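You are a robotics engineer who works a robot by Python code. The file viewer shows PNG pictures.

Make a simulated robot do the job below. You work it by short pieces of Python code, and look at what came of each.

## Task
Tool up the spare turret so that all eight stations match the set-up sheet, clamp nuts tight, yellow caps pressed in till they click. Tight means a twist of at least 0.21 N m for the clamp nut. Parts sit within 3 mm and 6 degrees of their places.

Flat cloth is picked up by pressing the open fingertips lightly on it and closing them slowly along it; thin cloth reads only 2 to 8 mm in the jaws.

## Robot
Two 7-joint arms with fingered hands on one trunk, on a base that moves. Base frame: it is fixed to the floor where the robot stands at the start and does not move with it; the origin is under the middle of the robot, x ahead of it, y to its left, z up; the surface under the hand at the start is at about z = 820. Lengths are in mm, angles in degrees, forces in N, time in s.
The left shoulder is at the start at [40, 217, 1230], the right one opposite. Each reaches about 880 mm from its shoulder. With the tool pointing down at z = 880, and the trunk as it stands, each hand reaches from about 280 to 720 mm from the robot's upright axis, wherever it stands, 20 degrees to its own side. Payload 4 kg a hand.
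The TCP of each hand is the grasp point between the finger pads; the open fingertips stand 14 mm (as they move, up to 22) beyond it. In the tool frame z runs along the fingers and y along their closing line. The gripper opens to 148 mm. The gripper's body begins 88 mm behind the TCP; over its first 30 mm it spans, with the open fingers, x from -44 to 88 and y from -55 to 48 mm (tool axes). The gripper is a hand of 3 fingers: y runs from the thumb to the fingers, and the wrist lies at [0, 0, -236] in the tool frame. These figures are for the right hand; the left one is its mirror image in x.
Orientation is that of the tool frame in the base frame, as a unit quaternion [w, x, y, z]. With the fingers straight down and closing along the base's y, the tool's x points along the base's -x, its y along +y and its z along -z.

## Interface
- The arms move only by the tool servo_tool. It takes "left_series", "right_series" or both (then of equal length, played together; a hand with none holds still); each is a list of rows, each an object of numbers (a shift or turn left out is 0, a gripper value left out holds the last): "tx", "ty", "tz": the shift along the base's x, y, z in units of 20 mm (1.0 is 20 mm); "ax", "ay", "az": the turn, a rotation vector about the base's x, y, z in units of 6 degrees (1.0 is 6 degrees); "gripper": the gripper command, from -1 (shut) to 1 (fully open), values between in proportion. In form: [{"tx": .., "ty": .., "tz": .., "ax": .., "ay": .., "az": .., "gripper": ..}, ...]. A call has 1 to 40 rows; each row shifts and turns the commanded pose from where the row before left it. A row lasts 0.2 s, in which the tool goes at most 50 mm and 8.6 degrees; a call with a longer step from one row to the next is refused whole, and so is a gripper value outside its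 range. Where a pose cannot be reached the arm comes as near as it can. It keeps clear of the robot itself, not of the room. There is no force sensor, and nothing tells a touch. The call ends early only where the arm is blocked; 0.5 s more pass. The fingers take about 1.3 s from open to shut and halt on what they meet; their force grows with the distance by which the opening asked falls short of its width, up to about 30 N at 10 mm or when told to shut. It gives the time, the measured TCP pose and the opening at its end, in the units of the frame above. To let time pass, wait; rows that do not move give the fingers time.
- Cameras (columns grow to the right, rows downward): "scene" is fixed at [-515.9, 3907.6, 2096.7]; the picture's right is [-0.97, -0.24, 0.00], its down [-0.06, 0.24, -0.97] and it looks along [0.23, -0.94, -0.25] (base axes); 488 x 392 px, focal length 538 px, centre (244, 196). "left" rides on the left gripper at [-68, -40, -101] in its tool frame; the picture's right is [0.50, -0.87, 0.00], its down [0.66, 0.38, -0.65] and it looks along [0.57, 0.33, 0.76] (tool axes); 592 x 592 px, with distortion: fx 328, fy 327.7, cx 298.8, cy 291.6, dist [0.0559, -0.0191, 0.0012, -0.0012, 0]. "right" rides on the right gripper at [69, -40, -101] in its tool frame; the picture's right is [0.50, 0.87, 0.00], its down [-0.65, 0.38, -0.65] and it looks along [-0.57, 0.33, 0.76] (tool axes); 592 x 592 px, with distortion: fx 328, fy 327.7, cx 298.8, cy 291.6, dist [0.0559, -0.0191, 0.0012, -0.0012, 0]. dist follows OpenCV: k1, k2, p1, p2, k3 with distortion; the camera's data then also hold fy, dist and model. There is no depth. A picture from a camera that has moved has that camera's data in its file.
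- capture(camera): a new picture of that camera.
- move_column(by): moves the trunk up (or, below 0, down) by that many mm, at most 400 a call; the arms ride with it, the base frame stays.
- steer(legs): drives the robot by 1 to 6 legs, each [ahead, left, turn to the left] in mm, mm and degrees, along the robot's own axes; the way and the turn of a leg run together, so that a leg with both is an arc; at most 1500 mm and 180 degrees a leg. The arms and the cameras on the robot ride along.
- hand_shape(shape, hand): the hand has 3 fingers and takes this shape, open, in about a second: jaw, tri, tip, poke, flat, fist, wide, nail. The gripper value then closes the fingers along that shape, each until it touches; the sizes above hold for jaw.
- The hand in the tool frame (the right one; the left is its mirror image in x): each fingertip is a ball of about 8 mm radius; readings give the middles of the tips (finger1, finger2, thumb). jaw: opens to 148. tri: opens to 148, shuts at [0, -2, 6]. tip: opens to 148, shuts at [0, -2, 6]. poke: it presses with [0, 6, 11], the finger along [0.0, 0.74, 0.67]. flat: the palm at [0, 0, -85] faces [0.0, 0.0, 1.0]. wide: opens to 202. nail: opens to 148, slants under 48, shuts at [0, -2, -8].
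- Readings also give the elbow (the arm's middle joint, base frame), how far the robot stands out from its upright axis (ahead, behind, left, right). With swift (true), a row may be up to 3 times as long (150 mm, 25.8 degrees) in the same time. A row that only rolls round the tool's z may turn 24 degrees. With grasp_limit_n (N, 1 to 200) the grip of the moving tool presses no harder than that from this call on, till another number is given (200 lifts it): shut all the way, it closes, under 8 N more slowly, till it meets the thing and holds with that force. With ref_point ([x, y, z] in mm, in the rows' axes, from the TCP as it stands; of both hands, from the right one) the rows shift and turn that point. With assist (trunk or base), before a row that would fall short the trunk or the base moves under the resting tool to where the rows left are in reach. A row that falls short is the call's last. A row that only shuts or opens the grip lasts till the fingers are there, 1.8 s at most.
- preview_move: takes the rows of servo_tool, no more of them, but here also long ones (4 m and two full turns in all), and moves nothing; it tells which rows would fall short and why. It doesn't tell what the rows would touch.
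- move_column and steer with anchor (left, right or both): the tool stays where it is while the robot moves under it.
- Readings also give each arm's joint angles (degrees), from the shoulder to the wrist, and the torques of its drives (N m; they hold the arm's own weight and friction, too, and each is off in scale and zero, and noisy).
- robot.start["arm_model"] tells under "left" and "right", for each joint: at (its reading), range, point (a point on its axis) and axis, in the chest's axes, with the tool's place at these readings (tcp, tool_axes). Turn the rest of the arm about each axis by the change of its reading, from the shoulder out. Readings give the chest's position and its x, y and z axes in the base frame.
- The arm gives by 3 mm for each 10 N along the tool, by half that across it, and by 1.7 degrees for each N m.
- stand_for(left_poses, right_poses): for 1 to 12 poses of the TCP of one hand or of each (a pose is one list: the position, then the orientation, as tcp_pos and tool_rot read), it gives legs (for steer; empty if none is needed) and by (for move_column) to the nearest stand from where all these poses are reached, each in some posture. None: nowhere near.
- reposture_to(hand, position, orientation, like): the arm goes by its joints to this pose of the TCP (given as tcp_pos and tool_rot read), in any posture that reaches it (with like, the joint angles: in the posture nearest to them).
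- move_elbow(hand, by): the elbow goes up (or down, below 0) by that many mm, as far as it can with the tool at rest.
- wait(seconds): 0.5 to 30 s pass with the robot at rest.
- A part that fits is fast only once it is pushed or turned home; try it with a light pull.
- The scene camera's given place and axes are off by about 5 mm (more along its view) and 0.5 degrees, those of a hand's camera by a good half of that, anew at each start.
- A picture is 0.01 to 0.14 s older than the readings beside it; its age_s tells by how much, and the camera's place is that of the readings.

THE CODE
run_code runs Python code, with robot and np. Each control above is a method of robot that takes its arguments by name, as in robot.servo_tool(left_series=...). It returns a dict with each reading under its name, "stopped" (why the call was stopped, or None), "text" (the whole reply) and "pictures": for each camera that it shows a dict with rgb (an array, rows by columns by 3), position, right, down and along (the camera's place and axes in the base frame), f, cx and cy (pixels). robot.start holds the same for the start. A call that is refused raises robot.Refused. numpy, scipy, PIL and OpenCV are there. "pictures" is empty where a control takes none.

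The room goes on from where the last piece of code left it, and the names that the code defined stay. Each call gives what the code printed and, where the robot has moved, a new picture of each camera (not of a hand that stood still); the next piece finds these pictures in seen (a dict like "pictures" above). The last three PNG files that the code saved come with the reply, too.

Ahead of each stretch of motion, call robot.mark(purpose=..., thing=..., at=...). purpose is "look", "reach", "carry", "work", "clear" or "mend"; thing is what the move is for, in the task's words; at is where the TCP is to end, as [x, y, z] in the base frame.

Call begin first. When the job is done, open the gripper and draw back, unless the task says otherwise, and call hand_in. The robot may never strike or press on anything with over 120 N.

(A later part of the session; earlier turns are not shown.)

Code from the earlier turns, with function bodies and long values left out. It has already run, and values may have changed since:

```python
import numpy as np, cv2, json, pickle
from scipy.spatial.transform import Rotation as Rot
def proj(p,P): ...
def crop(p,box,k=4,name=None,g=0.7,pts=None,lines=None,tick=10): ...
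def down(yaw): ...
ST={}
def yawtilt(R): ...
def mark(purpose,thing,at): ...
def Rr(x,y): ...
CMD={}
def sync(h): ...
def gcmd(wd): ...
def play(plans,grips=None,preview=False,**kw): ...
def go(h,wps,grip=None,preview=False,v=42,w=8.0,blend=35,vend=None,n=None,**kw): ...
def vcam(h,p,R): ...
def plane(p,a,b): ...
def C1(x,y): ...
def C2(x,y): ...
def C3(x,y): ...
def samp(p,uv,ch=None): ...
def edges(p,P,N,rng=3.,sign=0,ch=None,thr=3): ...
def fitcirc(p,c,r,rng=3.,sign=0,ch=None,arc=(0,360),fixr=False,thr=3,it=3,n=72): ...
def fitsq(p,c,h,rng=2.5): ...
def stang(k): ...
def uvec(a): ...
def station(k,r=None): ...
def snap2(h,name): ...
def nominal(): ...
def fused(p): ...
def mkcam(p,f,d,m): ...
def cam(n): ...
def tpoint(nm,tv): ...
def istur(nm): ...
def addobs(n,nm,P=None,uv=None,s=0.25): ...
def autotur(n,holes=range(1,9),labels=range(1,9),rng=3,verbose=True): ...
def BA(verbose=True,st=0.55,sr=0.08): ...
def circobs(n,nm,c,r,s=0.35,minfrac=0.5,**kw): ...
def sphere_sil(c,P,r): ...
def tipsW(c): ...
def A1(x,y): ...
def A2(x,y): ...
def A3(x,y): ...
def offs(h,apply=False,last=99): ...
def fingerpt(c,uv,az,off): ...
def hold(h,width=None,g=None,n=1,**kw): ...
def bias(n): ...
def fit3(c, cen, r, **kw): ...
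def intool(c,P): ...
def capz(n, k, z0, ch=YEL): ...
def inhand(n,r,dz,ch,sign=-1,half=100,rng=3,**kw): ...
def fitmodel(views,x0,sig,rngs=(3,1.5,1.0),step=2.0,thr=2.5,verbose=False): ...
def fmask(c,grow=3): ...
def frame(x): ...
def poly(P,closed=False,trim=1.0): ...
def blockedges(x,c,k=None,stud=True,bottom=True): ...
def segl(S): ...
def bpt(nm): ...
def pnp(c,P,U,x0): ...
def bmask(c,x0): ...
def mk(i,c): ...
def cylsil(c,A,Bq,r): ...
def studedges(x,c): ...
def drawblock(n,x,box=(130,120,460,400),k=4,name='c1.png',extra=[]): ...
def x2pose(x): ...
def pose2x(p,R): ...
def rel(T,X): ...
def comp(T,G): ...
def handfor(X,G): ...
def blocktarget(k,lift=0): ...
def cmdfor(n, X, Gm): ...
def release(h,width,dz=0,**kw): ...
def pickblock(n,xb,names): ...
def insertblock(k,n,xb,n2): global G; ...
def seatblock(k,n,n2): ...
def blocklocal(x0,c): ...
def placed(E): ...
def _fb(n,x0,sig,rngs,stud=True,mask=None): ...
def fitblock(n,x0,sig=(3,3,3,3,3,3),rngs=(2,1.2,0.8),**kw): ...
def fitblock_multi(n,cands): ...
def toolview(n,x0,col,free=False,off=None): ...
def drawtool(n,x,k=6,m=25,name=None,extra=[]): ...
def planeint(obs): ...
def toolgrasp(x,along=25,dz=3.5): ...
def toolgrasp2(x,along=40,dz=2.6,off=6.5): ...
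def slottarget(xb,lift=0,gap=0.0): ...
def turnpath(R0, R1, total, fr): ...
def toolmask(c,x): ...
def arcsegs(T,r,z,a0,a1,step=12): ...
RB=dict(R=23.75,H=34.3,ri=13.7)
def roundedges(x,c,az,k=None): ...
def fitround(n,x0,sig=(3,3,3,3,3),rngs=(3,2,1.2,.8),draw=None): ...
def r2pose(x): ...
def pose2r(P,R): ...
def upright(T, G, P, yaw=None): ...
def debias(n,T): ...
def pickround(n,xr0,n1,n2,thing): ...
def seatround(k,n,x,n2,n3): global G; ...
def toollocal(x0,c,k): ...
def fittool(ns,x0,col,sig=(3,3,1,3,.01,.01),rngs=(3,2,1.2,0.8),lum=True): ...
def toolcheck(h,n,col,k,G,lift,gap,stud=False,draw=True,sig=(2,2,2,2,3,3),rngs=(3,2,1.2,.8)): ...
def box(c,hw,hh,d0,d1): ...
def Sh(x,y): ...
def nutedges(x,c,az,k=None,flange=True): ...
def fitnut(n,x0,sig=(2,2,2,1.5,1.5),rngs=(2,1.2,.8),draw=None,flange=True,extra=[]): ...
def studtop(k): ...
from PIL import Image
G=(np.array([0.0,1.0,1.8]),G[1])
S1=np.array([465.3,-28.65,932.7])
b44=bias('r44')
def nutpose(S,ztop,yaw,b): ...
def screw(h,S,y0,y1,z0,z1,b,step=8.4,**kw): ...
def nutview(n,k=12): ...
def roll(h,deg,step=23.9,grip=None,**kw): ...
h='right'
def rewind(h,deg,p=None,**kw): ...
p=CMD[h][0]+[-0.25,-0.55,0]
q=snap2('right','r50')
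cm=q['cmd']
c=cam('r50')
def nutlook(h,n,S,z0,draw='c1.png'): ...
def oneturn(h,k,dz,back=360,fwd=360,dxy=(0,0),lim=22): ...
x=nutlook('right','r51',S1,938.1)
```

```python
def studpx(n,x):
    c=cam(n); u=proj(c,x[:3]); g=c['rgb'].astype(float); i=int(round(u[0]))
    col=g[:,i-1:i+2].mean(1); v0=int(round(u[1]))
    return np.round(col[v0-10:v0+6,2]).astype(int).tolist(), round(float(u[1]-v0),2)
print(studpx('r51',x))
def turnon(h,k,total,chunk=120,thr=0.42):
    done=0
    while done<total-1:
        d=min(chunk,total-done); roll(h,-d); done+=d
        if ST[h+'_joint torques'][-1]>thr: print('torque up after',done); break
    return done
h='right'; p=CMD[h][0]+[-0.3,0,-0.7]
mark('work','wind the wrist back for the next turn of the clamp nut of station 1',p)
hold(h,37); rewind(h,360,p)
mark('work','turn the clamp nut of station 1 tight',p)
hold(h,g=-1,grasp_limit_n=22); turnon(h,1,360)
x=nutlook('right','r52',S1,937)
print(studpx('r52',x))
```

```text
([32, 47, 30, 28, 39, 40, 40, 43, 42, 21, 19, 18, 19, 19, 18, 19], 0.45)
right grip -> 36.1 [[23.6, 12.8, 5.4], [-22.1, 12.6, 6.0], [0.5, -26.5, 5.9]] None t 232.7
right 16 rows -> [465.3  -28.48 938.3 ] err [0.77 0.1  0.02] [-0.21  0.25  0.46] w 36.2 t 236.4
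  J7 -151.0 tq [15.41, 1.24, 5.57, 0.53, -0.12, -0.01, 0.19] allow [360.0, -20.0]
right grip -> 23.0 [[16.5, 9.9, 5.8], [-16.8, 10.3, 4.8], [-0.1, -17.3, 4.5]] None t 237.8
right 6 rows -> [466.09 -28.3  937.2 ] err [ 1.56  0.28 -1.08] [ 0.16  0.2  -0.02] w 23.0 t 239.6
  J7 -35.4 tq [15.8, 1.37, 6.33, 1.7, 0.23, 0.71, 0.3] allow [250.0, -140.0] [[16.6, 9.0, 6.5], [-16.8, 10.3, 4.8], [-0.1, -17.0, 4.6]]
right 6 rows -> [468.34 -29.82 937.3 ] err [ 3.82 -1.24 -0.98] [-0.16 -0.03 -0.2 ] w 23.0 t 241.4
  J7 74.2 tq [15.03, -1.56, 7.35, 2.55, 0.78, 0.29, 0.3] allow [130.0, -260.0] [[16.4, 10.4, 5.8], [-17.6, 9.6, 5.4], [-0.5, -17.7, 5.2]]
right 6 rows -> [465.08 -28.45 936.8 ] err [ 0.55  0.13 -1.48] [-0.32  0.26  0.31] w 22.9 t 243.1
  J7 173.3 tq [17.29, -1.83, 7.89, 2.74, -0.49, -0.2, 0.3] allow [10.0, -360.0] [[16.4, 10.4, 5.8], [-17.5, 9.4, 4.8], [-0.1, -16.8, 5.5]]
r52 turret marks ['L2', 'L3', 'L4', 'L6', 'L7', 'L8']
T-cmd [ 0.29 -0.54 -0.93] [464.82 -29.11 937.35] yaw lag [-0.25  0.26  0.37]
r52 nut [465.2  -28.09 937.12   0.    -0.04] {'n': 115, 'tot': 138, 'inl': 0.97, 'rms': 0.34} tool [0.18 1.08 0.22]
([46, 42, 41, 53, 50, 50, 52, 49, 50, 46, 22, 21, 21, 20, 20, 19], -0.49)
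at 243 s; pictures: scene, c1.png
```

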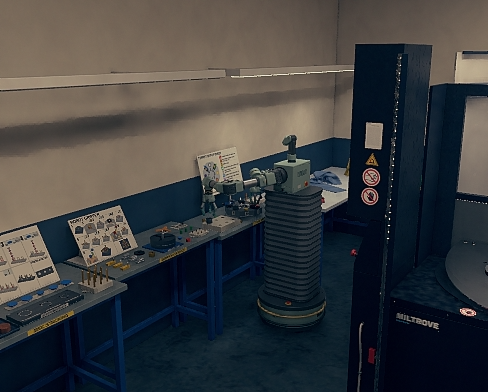

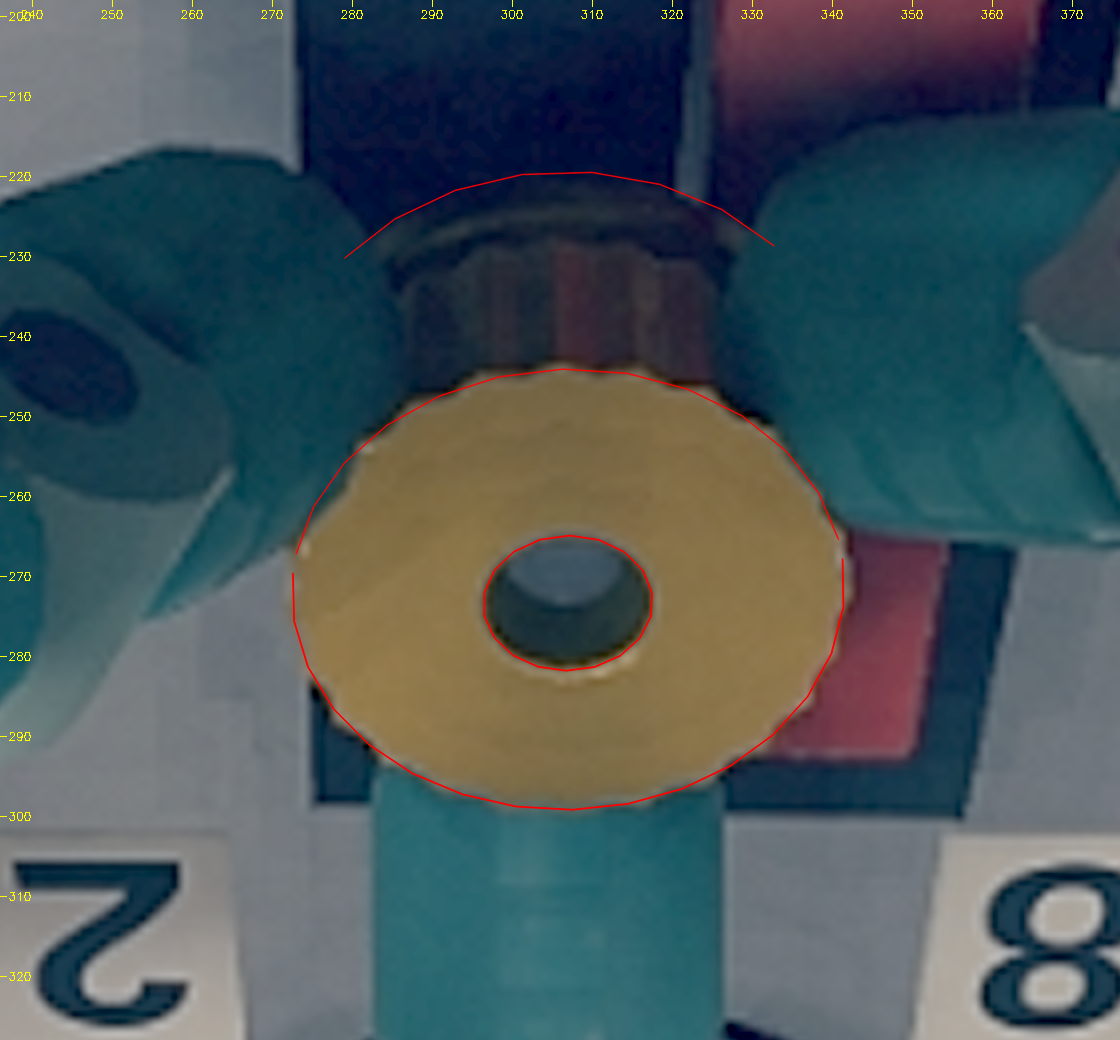

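```python
h='right'; p=CMD[h][0]+[-0.2,0.2,-0.3]
mark('work','wind the wrist back for the next turn of the clamp nut of station 1',p)
hold(h,37); rewind(h,360,p)
mark('work','turn the clamp nut of station 1 tight',p)
hold(h,g=-1,grasp_limit_n=22); print(ST['right_joint torques']); d=turnon(h,1,360,chunk=90,thr=0.42)
x=nutlook('right','r53',S1,936.5)
print(studpx('r53',x))
```

```text
right grip -> 38.0 [[22.1, 12.4, 4.5], [-22.0, 13.6, 4.5], [0.4, -26.0, 6.2]] None t 244.1
right 16 rows -> [467.08 -28.68 938.2 ] err [ 2.75 -0.3   0.22] [-0.1   0.12  0.61] w 38.6 t 247.8
  J7 -150.6 tq [15.41, 0.45, 5.58, 0.02, -0.01, 0.08, 0.18] allow [360.0, -20.0]
right grip -> 23.5 [[16.9, 9.0, 5.0], [-17.6, 10.8, 5.0], [0.0, -17.7, 6.0]] None t 249.0
[15.1, 0.37, 5.96, 0.17, -0.25, -0.2, 0.28]
right 4 rows -> [464.15 -29.11 936.8 ] err [-0.18 -0.73 -1.18] [0.25 0.06 0.75] w 23.2 t 250.4
  J7 -64.1 tq [16.58, 2.47, 6.42, -1.1, -0.39, 0.44, 0.52] allow [280.0, -110.0] [[20.0, 1.4, 4.2], [-13.4, 14.7, 4.2], [0.2, -17.6, 5.4]]
torque up after 90
r53 turret marks ['H2', 'L8']
T-cmd [-0.75  0.15 -0.73] [463.57 -28.22 937.25] yaw lag [0.16 0.07 0.8 ]
r53 nut [466.12 -28.56 935.87   0.02  -0.01] {'n': 106, 'tot': 138, 'inl': 0.75, 'rms': 0.62} tool [0.94 2.39 1.38]
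([28, 41, 44, 46, 44, 41, 36, 26, 27, 27, 23, 20, 20, 19, 18, 19], -0.27)
at 250 s; pictures: scene, right, c1.png
```

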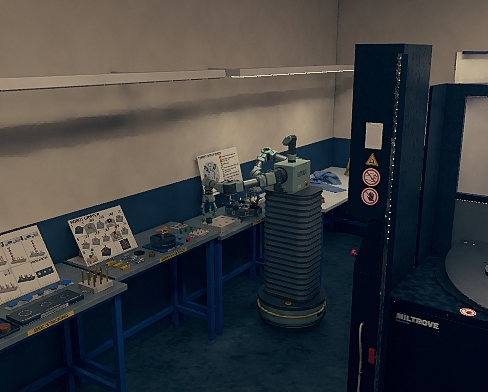

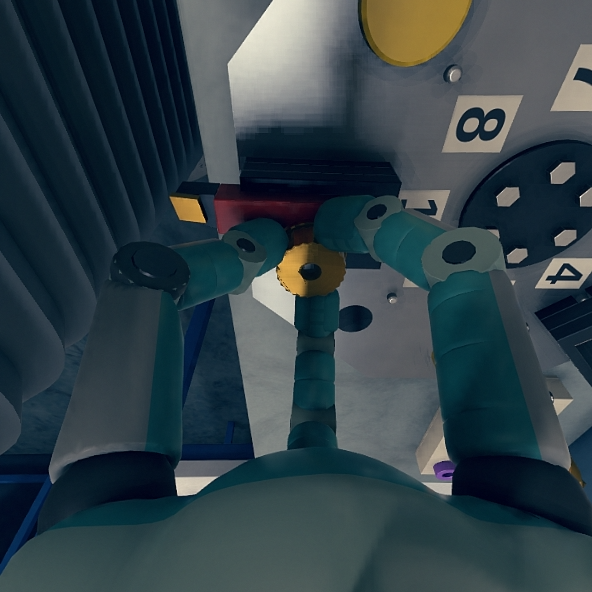

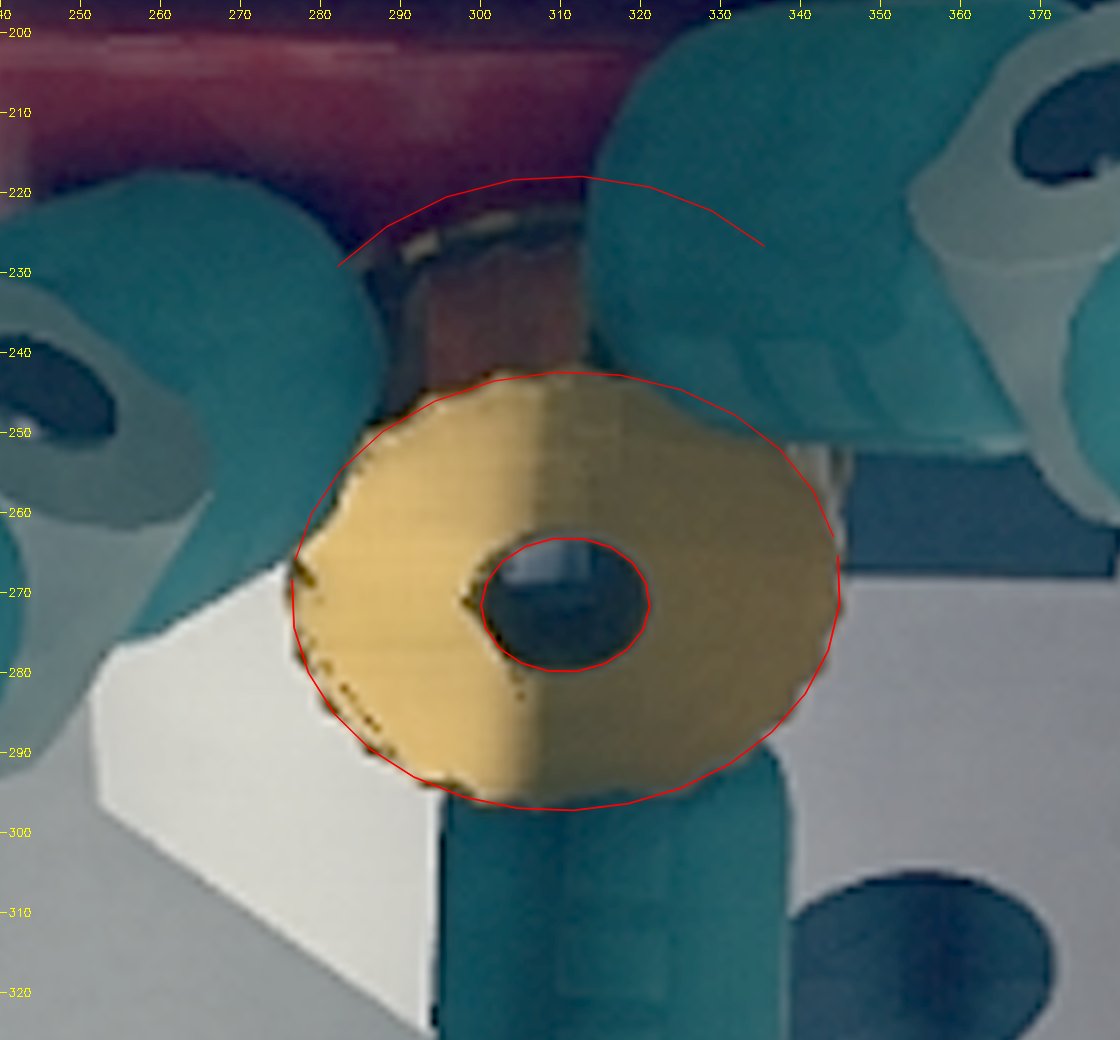

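```python
roll(h,-16,step=8,grasp_limit_n=200)
print(ST['right_gripper_width'])
tq=[]
for i in range(4):
    r=robot.capture(camera='scene'); tq.append(r.get('right_joint torques',[None])[-1])
print(tq)
x=nutlook('right','r54',S1,936.5)
```

```text
right 2 rows -> [465.39 -24.93 938.3 ] err [1.07 3.45 0.32] [-0.   -0.    0.96] w 23.4 t 251.4
  J7 -49.3 tq [17.31, 2.73, 5.52, 1.23, 0.36, 1.49, 0.63] allow [260.0, -130.0] [[16.7, 1.2, 4.4], [-16.1, 13.9, 5.4], [0.2, -17.6, 5.4]]
23.4
[None, None, None, None]
r54 turret marks ['H2', 'L1', 'L3', 'L8']
T-cmd [ 1.38  2.44 -0.01] [465.71 -25.94 937.97] yaw lag [0.05 0.04 1.01]
r54 nut [465.75 -28.69 936.25   0.     0.02] {'n': 103, 'tot': 138, 'inl': 0.76, 'rms': 0.62} tool [-1.91  1.97  1.72]
at 251 s; pictures: scene, right, c1.png
```

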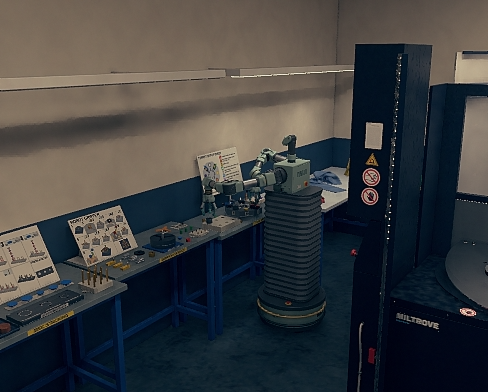

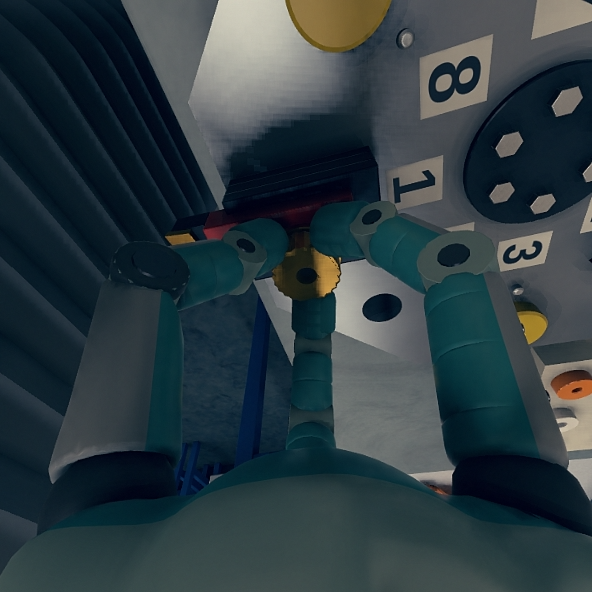

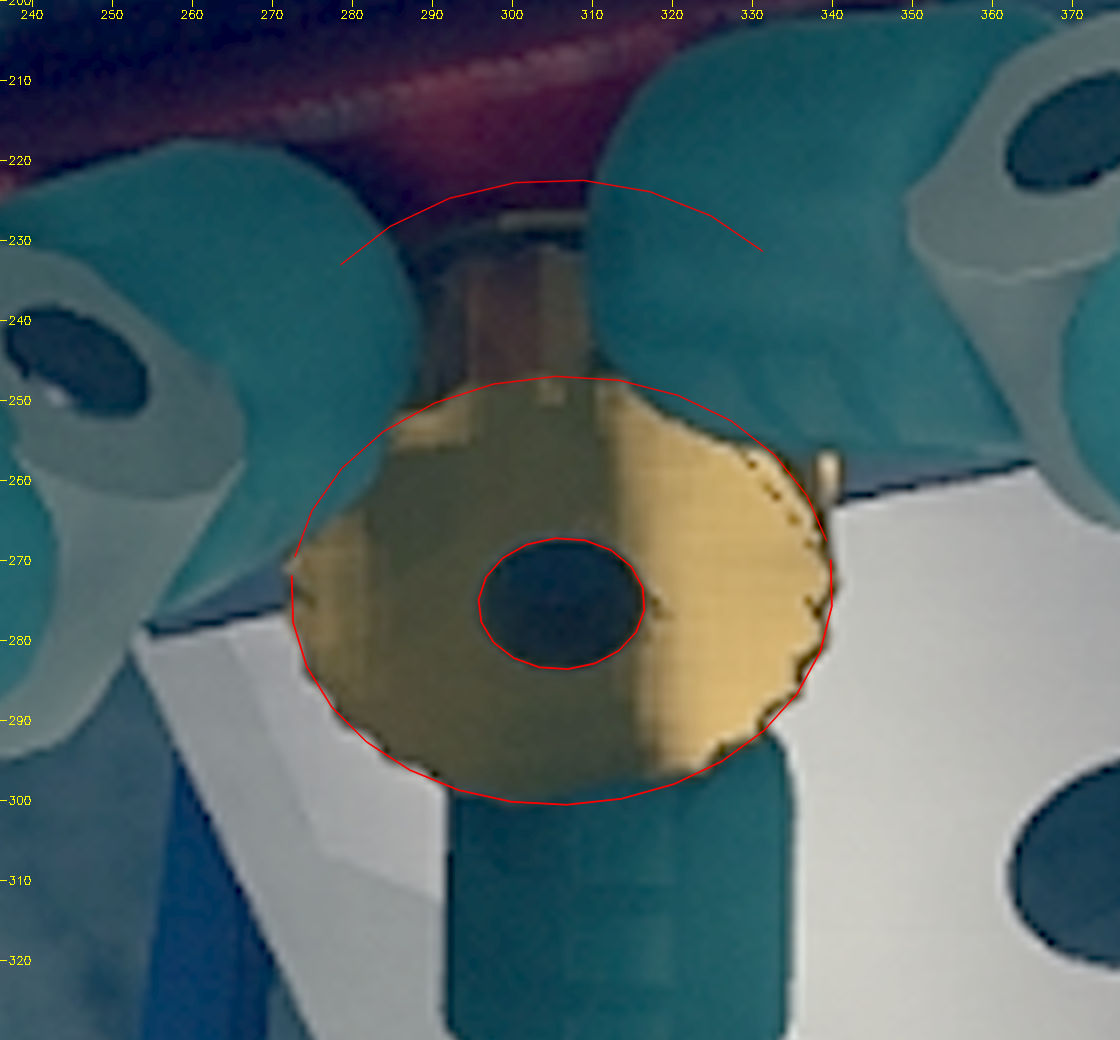

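```python
names=['a_r']+['r%d'%i for i in range(1,55)]+['l%d'%i for i in range(1,35)]
P=np.array([[728,-288,880],[728,-358,880],[728,-428,880.]])
for n in names:
    try: c=cam(n)
    except Exception as e: continue
    u=proj(c,P); ok=(u[:,0]>10)&(u[:,0]<582)&(u[:,1]>10)&(u[:,1]<440)
    if ok.any(): print(n,np.round(c['position']),np.round(u[ok]).tolist(),np.round(np.linalg.norm(P[1]-c['position'])))
```

```text
a_r [ 503. -298. 1288.] [[218.0, 206.0], [165.0, 179.0], [103.0, 149.0]] 470.0
r1 [ 410. -245. 1178.] [[370.0, 320.0], [320.0, 336.0], [275.0, 350.0]] 450.0
r2 [ 457. -354.  993.] [[100.0, 440.0]] 294.0
r4 [ 500. -159. 1056.] [[55.0, 330.0]] 350.0
r5 [ 499. -159. 1013.] [[17.0, 378.0]] 331.0
r6 [ 499. -160. 1031.] [[36.0, 356.0]] 339.0
r7 [ 497. -159. 1021.] [[27.0, 368.0]] 336.0
r8 [ 498. -160. 1024.] [[31.0, 365.0]] 336.0
r9 [ 500. -159. 1012.] [[17.0, 379.0]] 330.0
r10 [ 500. -160. 1014.] [[19.0, 377.0]] 330.0
r18 [ 595. -581. 1011.] [[75.0, 395.0], [34.0, 326.0]] 291.0
r41 [ 573. -139.  987.] [[531.0, 436.0]] 289.0
r45 [ 383.  -31. 1052.] [[55.0, 435.0]] 505.0
r46 [ 384.  -31. 1048.] [[52.0, 438.0]] 503.0
r48 [ 383.  -32. 1046.] [[49.0, 438.0]] 502.0
r49 [ 384.  -31. 1047.] [[49.0, 437.0]] 504.0
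l31 [ 654.   44. 1059.] [[201.0, 413.0], [180.0, 440.0]] 447.0
l32 [ 653.   46. 1038.] [[196.0, 431.0]] 440.0
at 251 s; pictures: none, as the robot has not moved
```

```python
def dview(n,k=4,hw=90,ctr=(728,-340,890)):
    c=cam(n); u=proj(c,np.array(ctr,float)); 
    L=[]
    for Y in(-288,-358,-428):
        for z in (848.5,880,900,920,940): L.append(np.array([[728,Y-9,z],[728,Y+9,z]]))
    x0=min(max(u[0]-hw,0),592-2*hw); y0=min(max(u[1]-hw,0),592-2*hw)
    return crop(c,(x0,y0,x0+2*hw,y0+2*hw),k,None,g=0.6,lines=L,tick=20)
ims=[dview(n) for n in ['a_r','r1','r49','l31']]
Image.fromarray(np.vstack([np.hstack(ims[:2]),np.hstack(ims[2:])])).save('c1.png')
```

```text
at 251 s; pictures: c1.png
```

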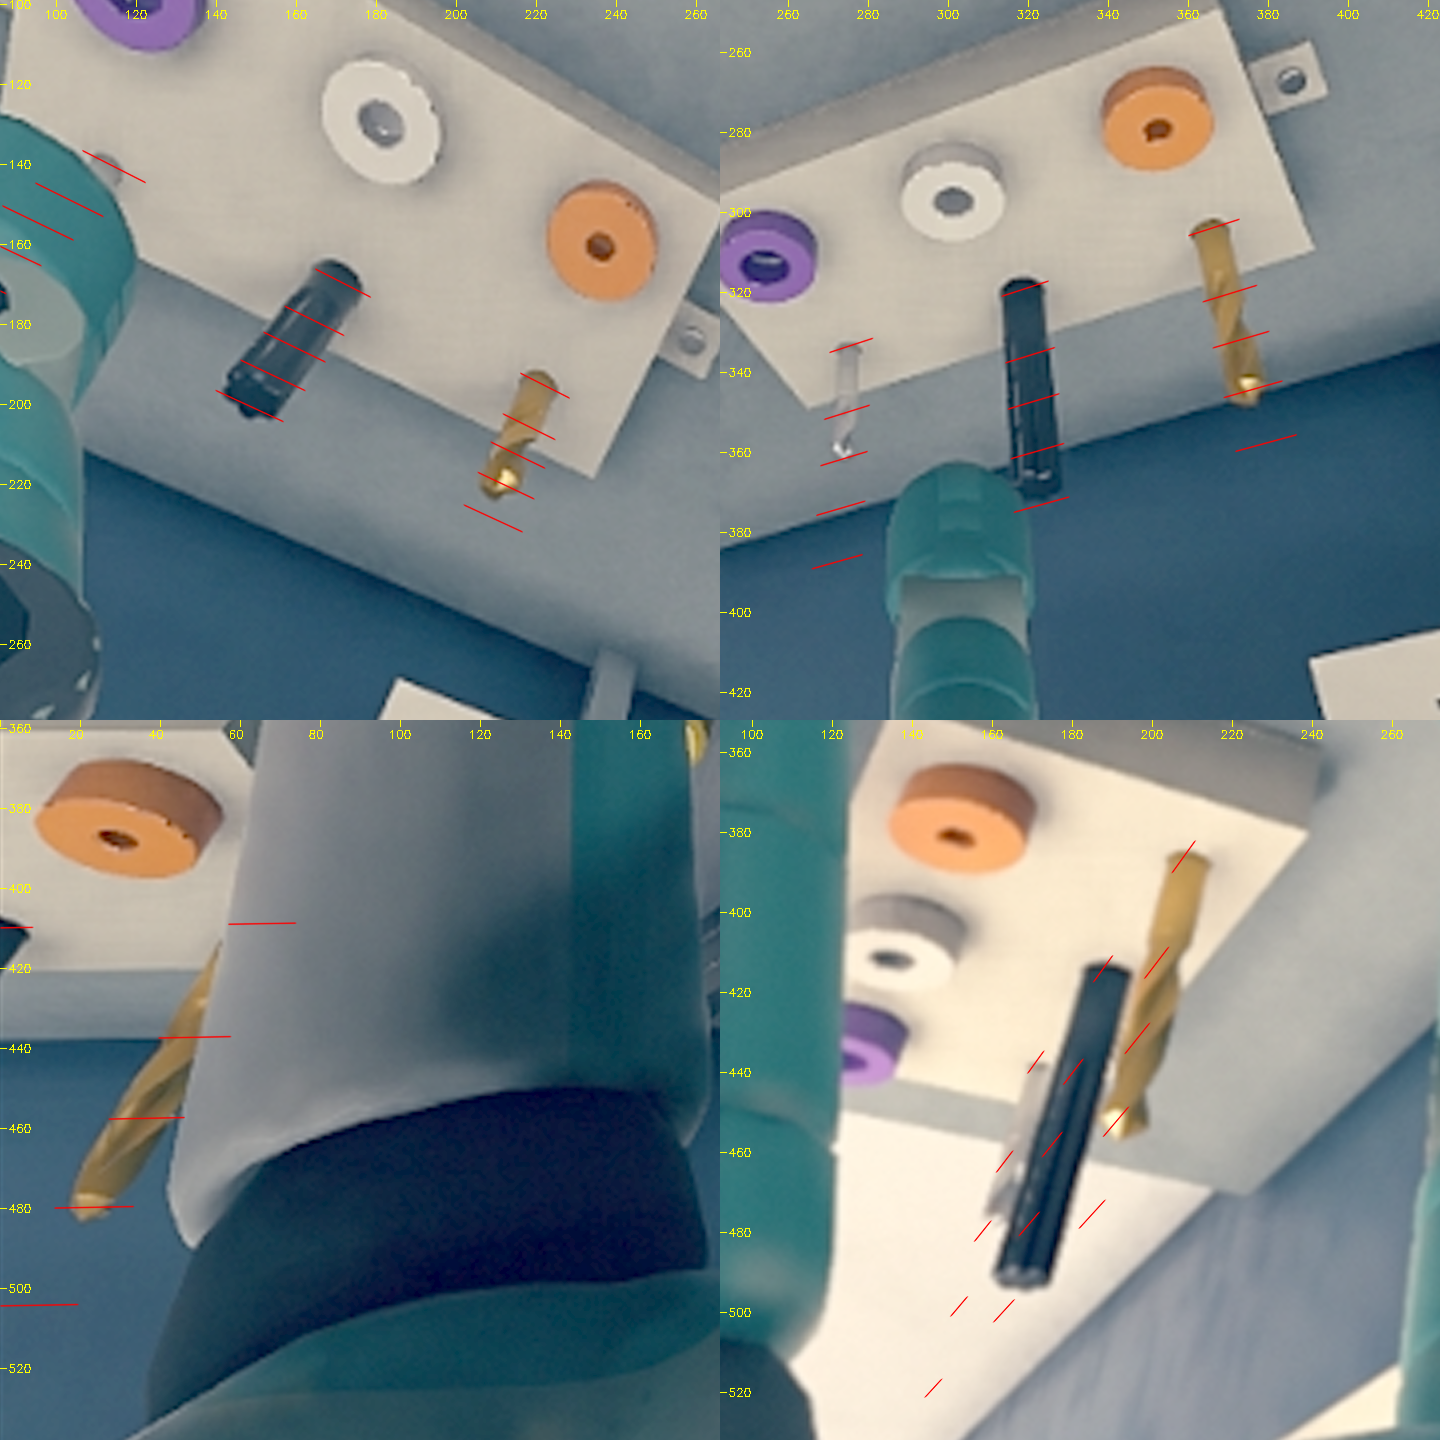

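```python
h='right'; p,R=CMD[h]; print(p,yawtilt(R))
t=np.array([669.6,-288.8,905.])
mark('clear','clamp nut of station 1',p+[0,0,30])
hold(h,46,grasp_limit_n=200)
mark('reach','orange sleeve',t)
wps=[(p+[0,0,32],None),(np.array([640,-255,950.]),down(247)),(t+[-2,2,14],down(250)),(t,down(250))]
print(go(h,wps,preview=True,blend=22,vend=0.5)['text'])
r=go(h,wps,blend=22,vend=0.5)
snap2(h,'r55'); print(ST['right_joint angles'],ST["right joints allow a turn about the tool's z of"])
Image.fromarray(cam('r55')['rgb']).resize((1184,1184),Image.LANCZOS).save('c1.png')
```

```text
[464.33 -28.38 937.98] (-136.0, array([0., 0.]))
right grip -> 45.9 [[27.2, 14.7, 6.1], [-26.2, 16.3, 6.6], [-0.3, -31.5, 5.8]] None t 252.7
11 rows; every row is in reach
right fingertips at the last pose, as now bent (base frame): [[561.0, -490.0, 900.0], [528.0, -531.0, 900.0], [508.0, -481.0, 900.0]]
every row is in reach
right fingertips at the last pose, as now bent (base frame): [[561.0, -490.0, 900.0], [528.0, -531.0, 900.0], [508.0, -481.0, 900.0]]
right 11 rows -> [ 669.88 -289.98  905.6 ] err [ 0.28 -1.18  0.6 ] [0.16 0.32 0.41] w 45.6 t 255.6
[99.8, 35.9, -124.9, 82.4, -97.3, 73.7, -140.1] [320.0, -30.0]
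at 256 s; pictures: scene, right, c1.png
```

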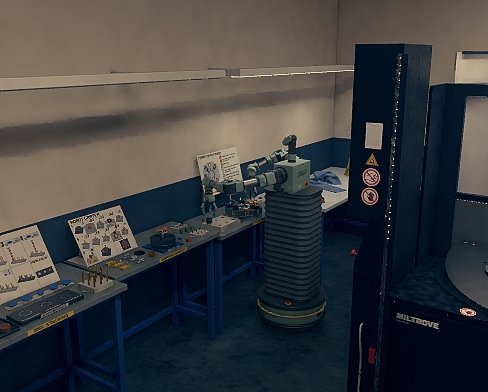

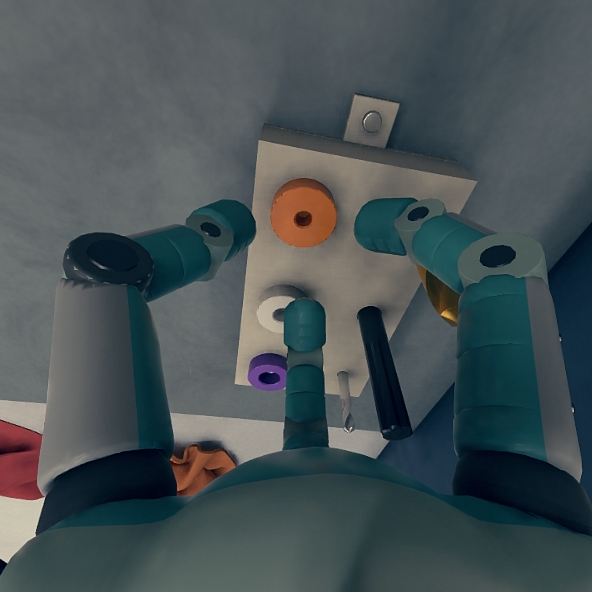

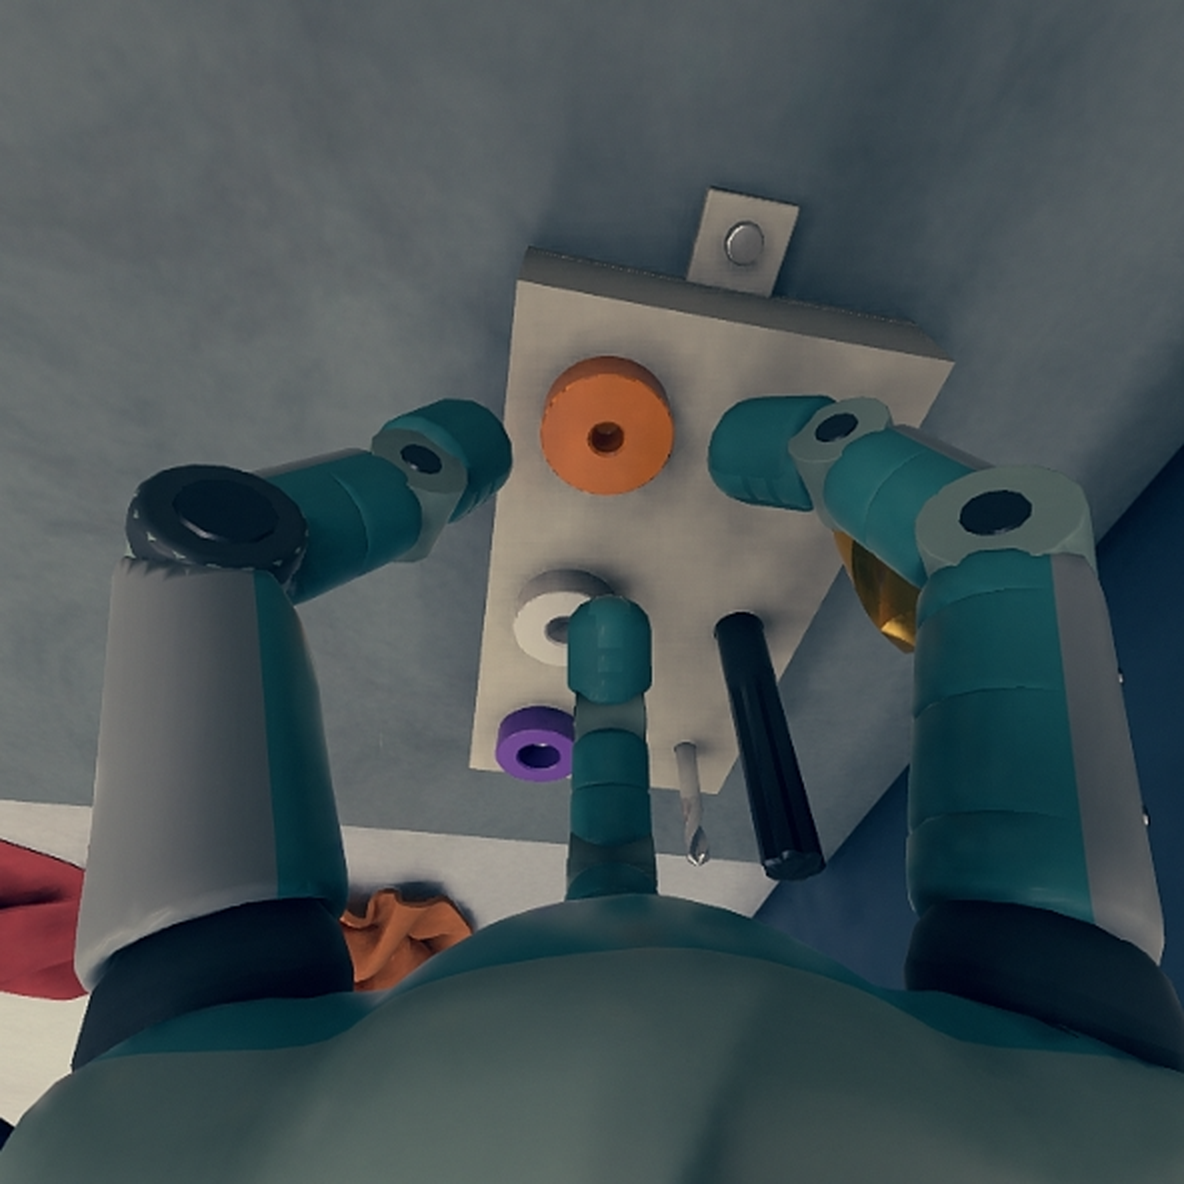

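```python
xr0=fitround('l34',np.array([588,420,895.7,0,0]),sig=(3,3,.5,.2,.2),draw='c1.png')
print(bias('l34'),ST['left_joint angles'],ST["left joints allow a turn about the tool's z of"])
for n in ['l27','l28','l29','l30','l31','l32','l33']:
    c=cam(n); print(n,np.round(c['T'][0],1),yawtilt(c['T'][1])[0])
for yaw in (150,120,90):
    wps=[(np.array([588,420,940.]),None),(np.array([570,330,1000.]),None),(np.array([500,0,1012.]),down(yaw)),(np.array([498.7,-103.6,972.]),down(yaw)),(np.array([498.7,-103.6,915.]),down(yaw))]
    print(yaw,go('left',wps,preview=True)['text'][:200])
```

```text
l34 round [587.67 421.39 895.92  -0.08  -0.1 ] {'n': 151, 'tot': 164, 'inl': 0.96, 'rms': 0.37}
[1.6  0.22 1.41] [75.5, 65.0, -78.7, 91.9, -130.2, 107.2, 52.3] [230.0, -140.0]
l27 [578.7  87.5 919.7] 40.2
l28 [587.5 334.9 936.8] 100.2
l29 [588.4 336.7 891. ] 100.2
l30 [588.2 336.  941.4] 100.2
l31 [690.5 -23.3 962.4] 150.1
l32 [689.8 -22.2 942.2] 150.3
l33 [689.5 -22.3 919.2] 150.4
17 rows; every row is in reach
left fingertips at the last pose, as now bent (base frame): [[397.0, -254.0, 910.0], [442.0, -306.0, 910.0], [466.0, -242.0, 910.0]]
150 every row is in reach
left fingertips at the last pose, as now bent (base frame): [[397.0, -254.0, 910.0], [442.0, -306.0, 910.0], [466.0, -242.0, 910.0]]
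17 rows; every row is in reach
left fingertips at the last pose, as now bent (base frame): [[409.0, -237.0, 910.0], [422.0, -304.0, 910.0], [475.0, -260.0, 910.0]]
120 every row is in reach
left fingertips at the last pose, as now bent (base frame): [[409.0, -237.0, 910.0], [422.0, -304.0, 910.0], [475.0, -260.0, 910.0]]
17 rows; every row is in reach
left fingertips at the last pose, as now bent (base frame): [[428.0, -228.0, 910.0], [405.0, -293.0, 910.0], [473.0, -281.0, 910.0]]
90 every row is in reach
left fingertips at the last pose, as now bent (base frame): [[428.0, -228.0, 910.0], [405.0, -293.0, 910.0], [473.0, -281.0, 910.0]]
at 256 s; pictures: scene, c1.png
```

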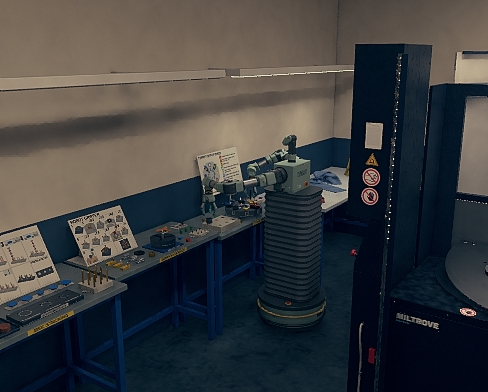

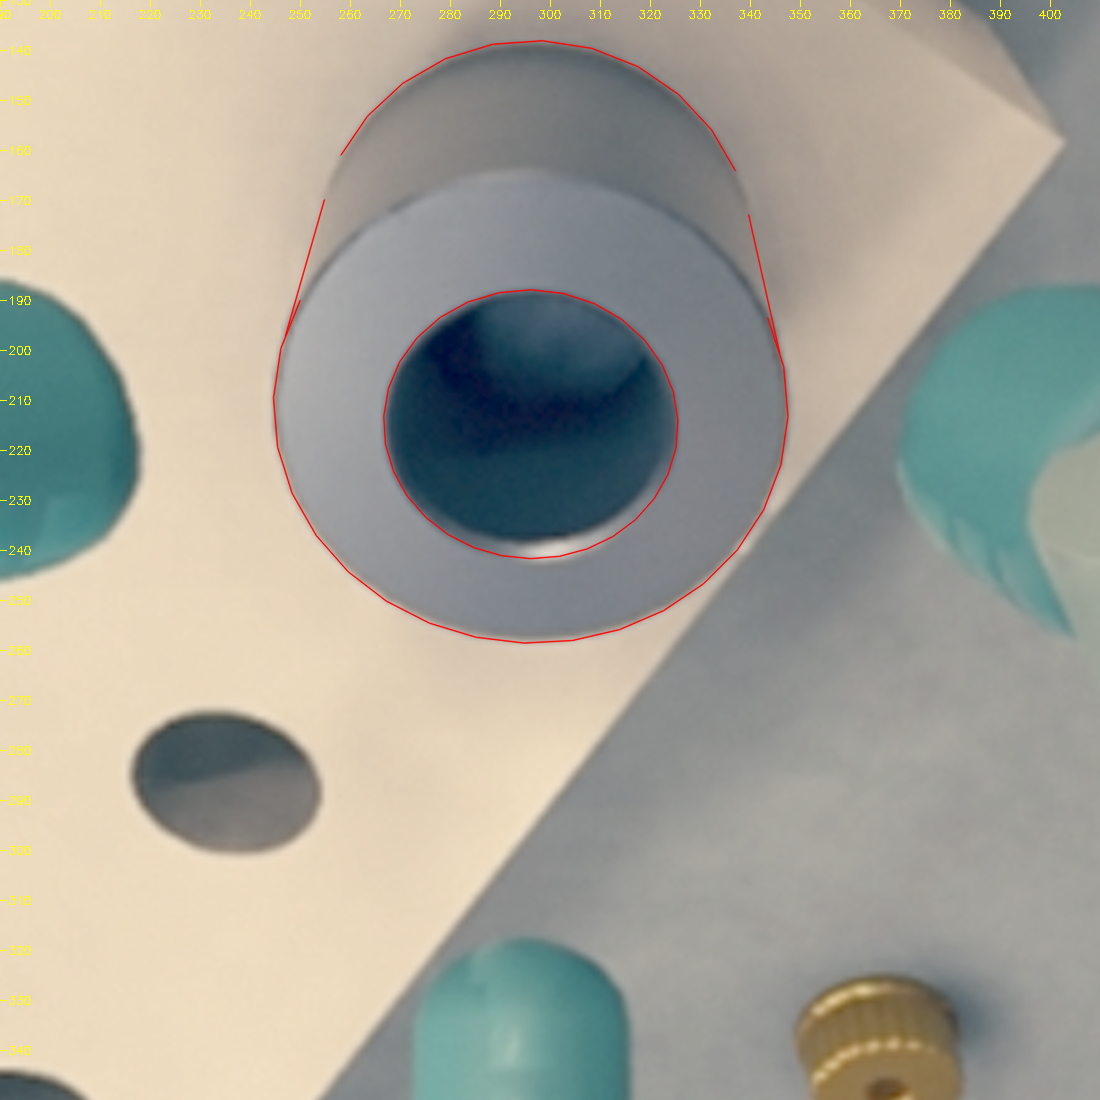

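```python
GR=G
G=pickround('l34',xr0,'l35','l36','round block for station 2')
print(G[0],(cam('l36')['T'][1]*G[1]).apply([0,0,1]))
```

```text
left 5 rows -> [587.97 419.82 889.5 ] err [ 1.9  -1.35  0.49] [-0.21  0.25  0.35] w 63.3 t 257.2
left grip -> 41.7 [[-25.4, 14.1, 4.8], [24.1, 13.9, 5.7], [-0.3, -28.2, 6.1]] None t 258.5
l35 round [587.36 420.58 896.43   0.36  -0.09] {'n': 126, 'tot': 164, 'inl': 0.91, 'rms': 0.49}
left 5 rows -> [587.99 422.7  940.6 ] err [1.92 1.53 1.59] [-0.21  0.25  0.35] w 41.6 t 259.9
l36 round [586.72 422.33 947.03  -0.05   0.23] {'n': 122, 'tot': 164, 'inl': 0.88, 'rms': 0.47}
[-0.37  0.34 -6.39] [[-25.4, 14.1, 4.8], [24.1, 13.9, 5.7], [-0.3, -28.2, 6.1]]
[-0.37  0.34 -6.39] [0. 0. 1.]
at 260 s; pictures: scene, left, c1.png
```

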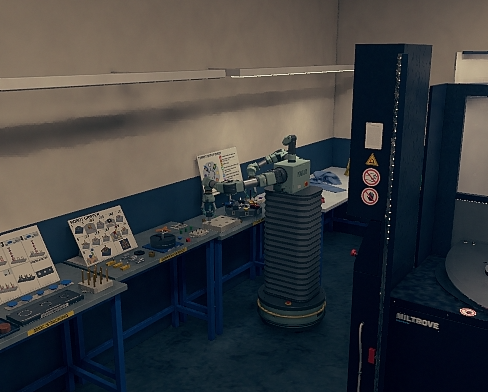

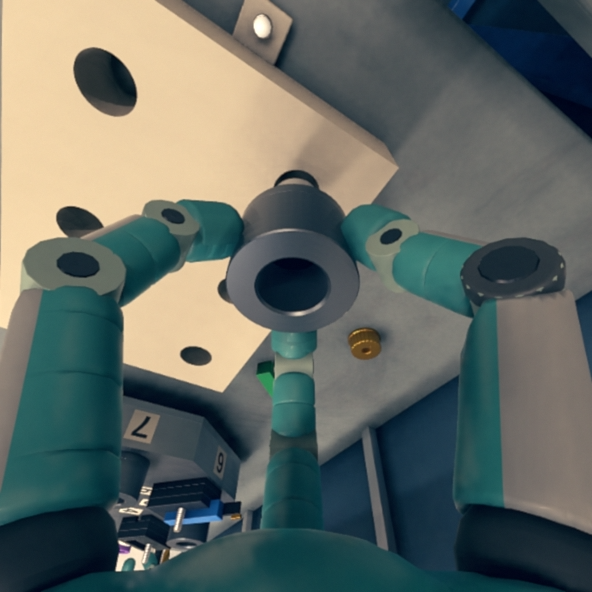

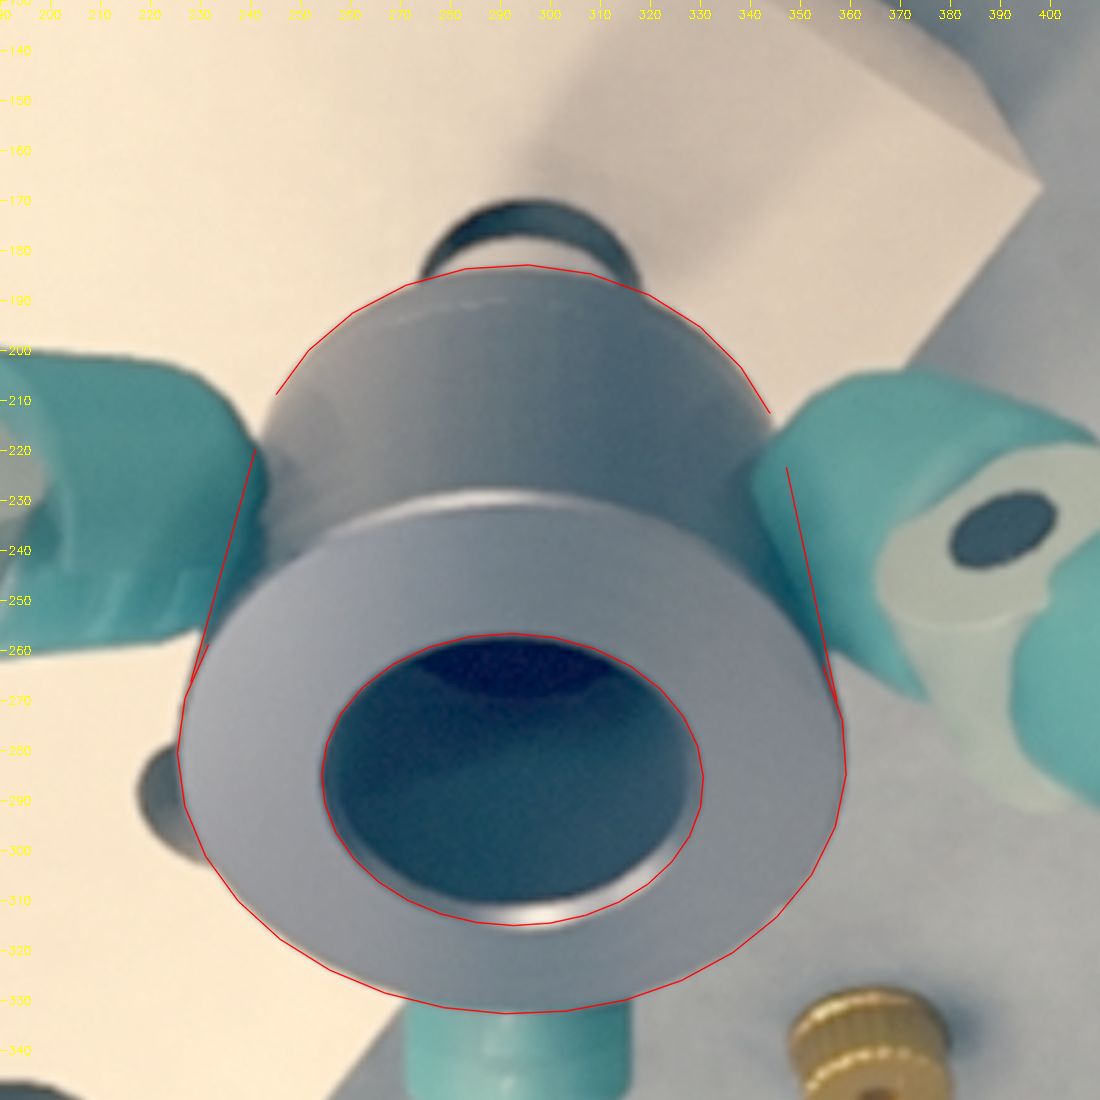

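```python
c=cam('l36')
t,R=upright(c['T'],G,station(2)+[0,0,RB['H']+42],yaw=150); t=t-bias('l36')*[0.6,0.6,0.6]; print(t)
mark('carry','round block to station 2',t)
wps=[(np.array([572,340,985.]),None),(np.array([526,10,1000.]),None),(np.array([502,-92,994.]),R),(t,R)]
print(go('left',wps,preview=True,blend=20,vend=0.45)['text'][:100])
r=go('left',wps,blend=20,vend=0.45)
snap2('left','l37'); autotur('l37'); BA(0); c=cam('l37')
x=fitround('l37',pose2r(*comp(c['T'],G)),draw='c1.png'); print(intool(c,x[:3]),bias('l37'),station(2),ST['left_joint angles'],ST['right_tcp_pos'])
```

```text
[ 498.4  -104.43  959.32]
15 rows; every row is in reach
left fingertips at the last pose, as now bent (base frame): [[407.0, -259.0, 956.0], [440.0, -296.0, 955.0], [456.0, -250.0, 955.0]]
every row is in reach
left fingertips at the last pose, as now bent (base frame): [[407.0, -259.0, 9
left 15 rows -> [ 500.36 -104.04  960.9 ] err [1.96 0.39 1.58] [-0.    0.1   0.35] w 41.6 t 264.2
l37 turret marks ['L1', 'L2']
l37 round [ 499.08 -104.91  967.07   -0.     -0.12] {'n': 110, 'tot': 161, 'inl': 0.92, 'rms': 0.42}
[-0.55  0.15 -6.21] [ 1.23 -0.64  1.55] [ 498.57 -103.77  888.58] [77.9, 1.2, -81.9, 101.9, -143.9, 124.1, 115.6] [531.7, -502.8, 904.5]
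at 264 s; pictures: scene, left, c1.png
```

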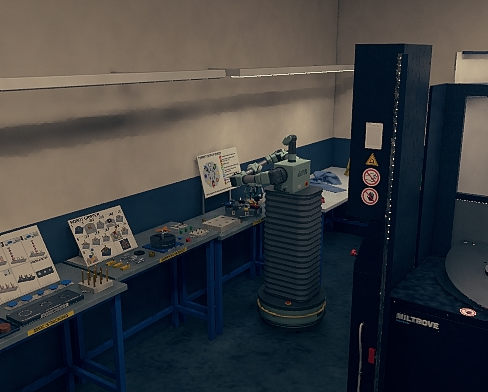

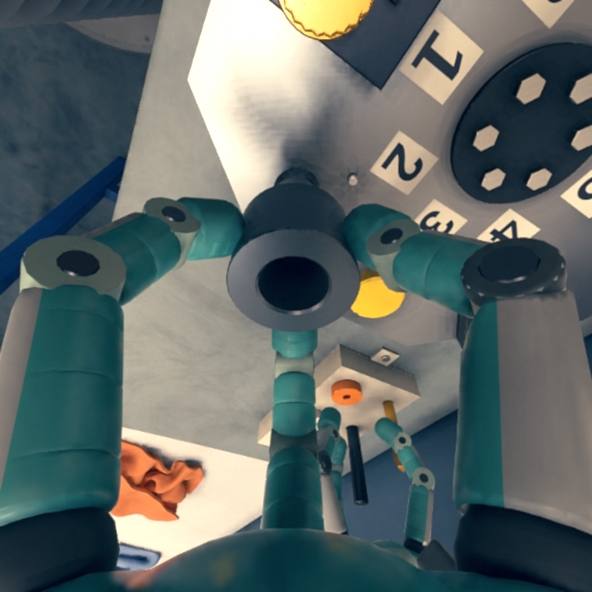

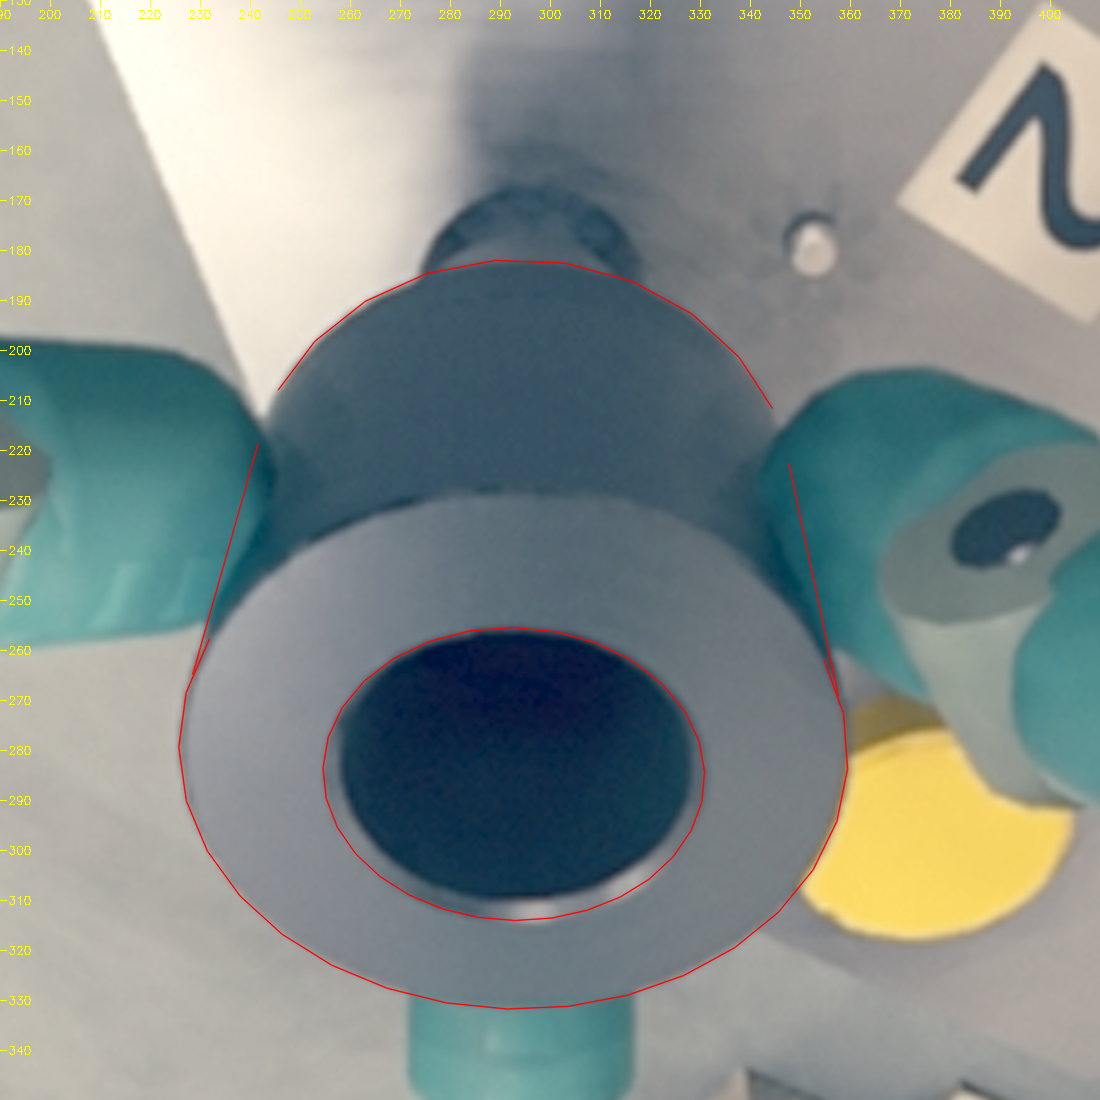

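```python
xs=seatround(2,'l37',x,'l38','l39')
print(ST['left_joint angles'],ST['left_joint torques'])
```

```text
left 4 rows -> [ 500.16 -102.62  940.  ] err [2.28 0.66 1.03] [-0.    0.04  0.35] w 41.6 t 265.4
lag [-0.04  0.99 -0.93]
left 5 rows -> [ 500.31 -103.32  917.7 ] err [ 2.43 -0.03  4.23] [-0.23  0.06  0.2 ] w 41.6 t 266.6
l39 turret marks []
l39 round [ 498.74 -102.91  924.36   -0.1     0.11] {'n': 101, 'tot': 161, 'inl': 0.91, 'rms': 0.48}
place [ 498.57 -103.77  924.73] T-cmd [1.51 0.26 4.2 ]
[75.1, 2.1, -86.4, 101.1, -143.7, 117.2, 118.5] [17.38, -0.87, 3.94, 1.46, -0.38, 0.33, -0.01]
at 267 s; pictures: scene, left, c1.png
```

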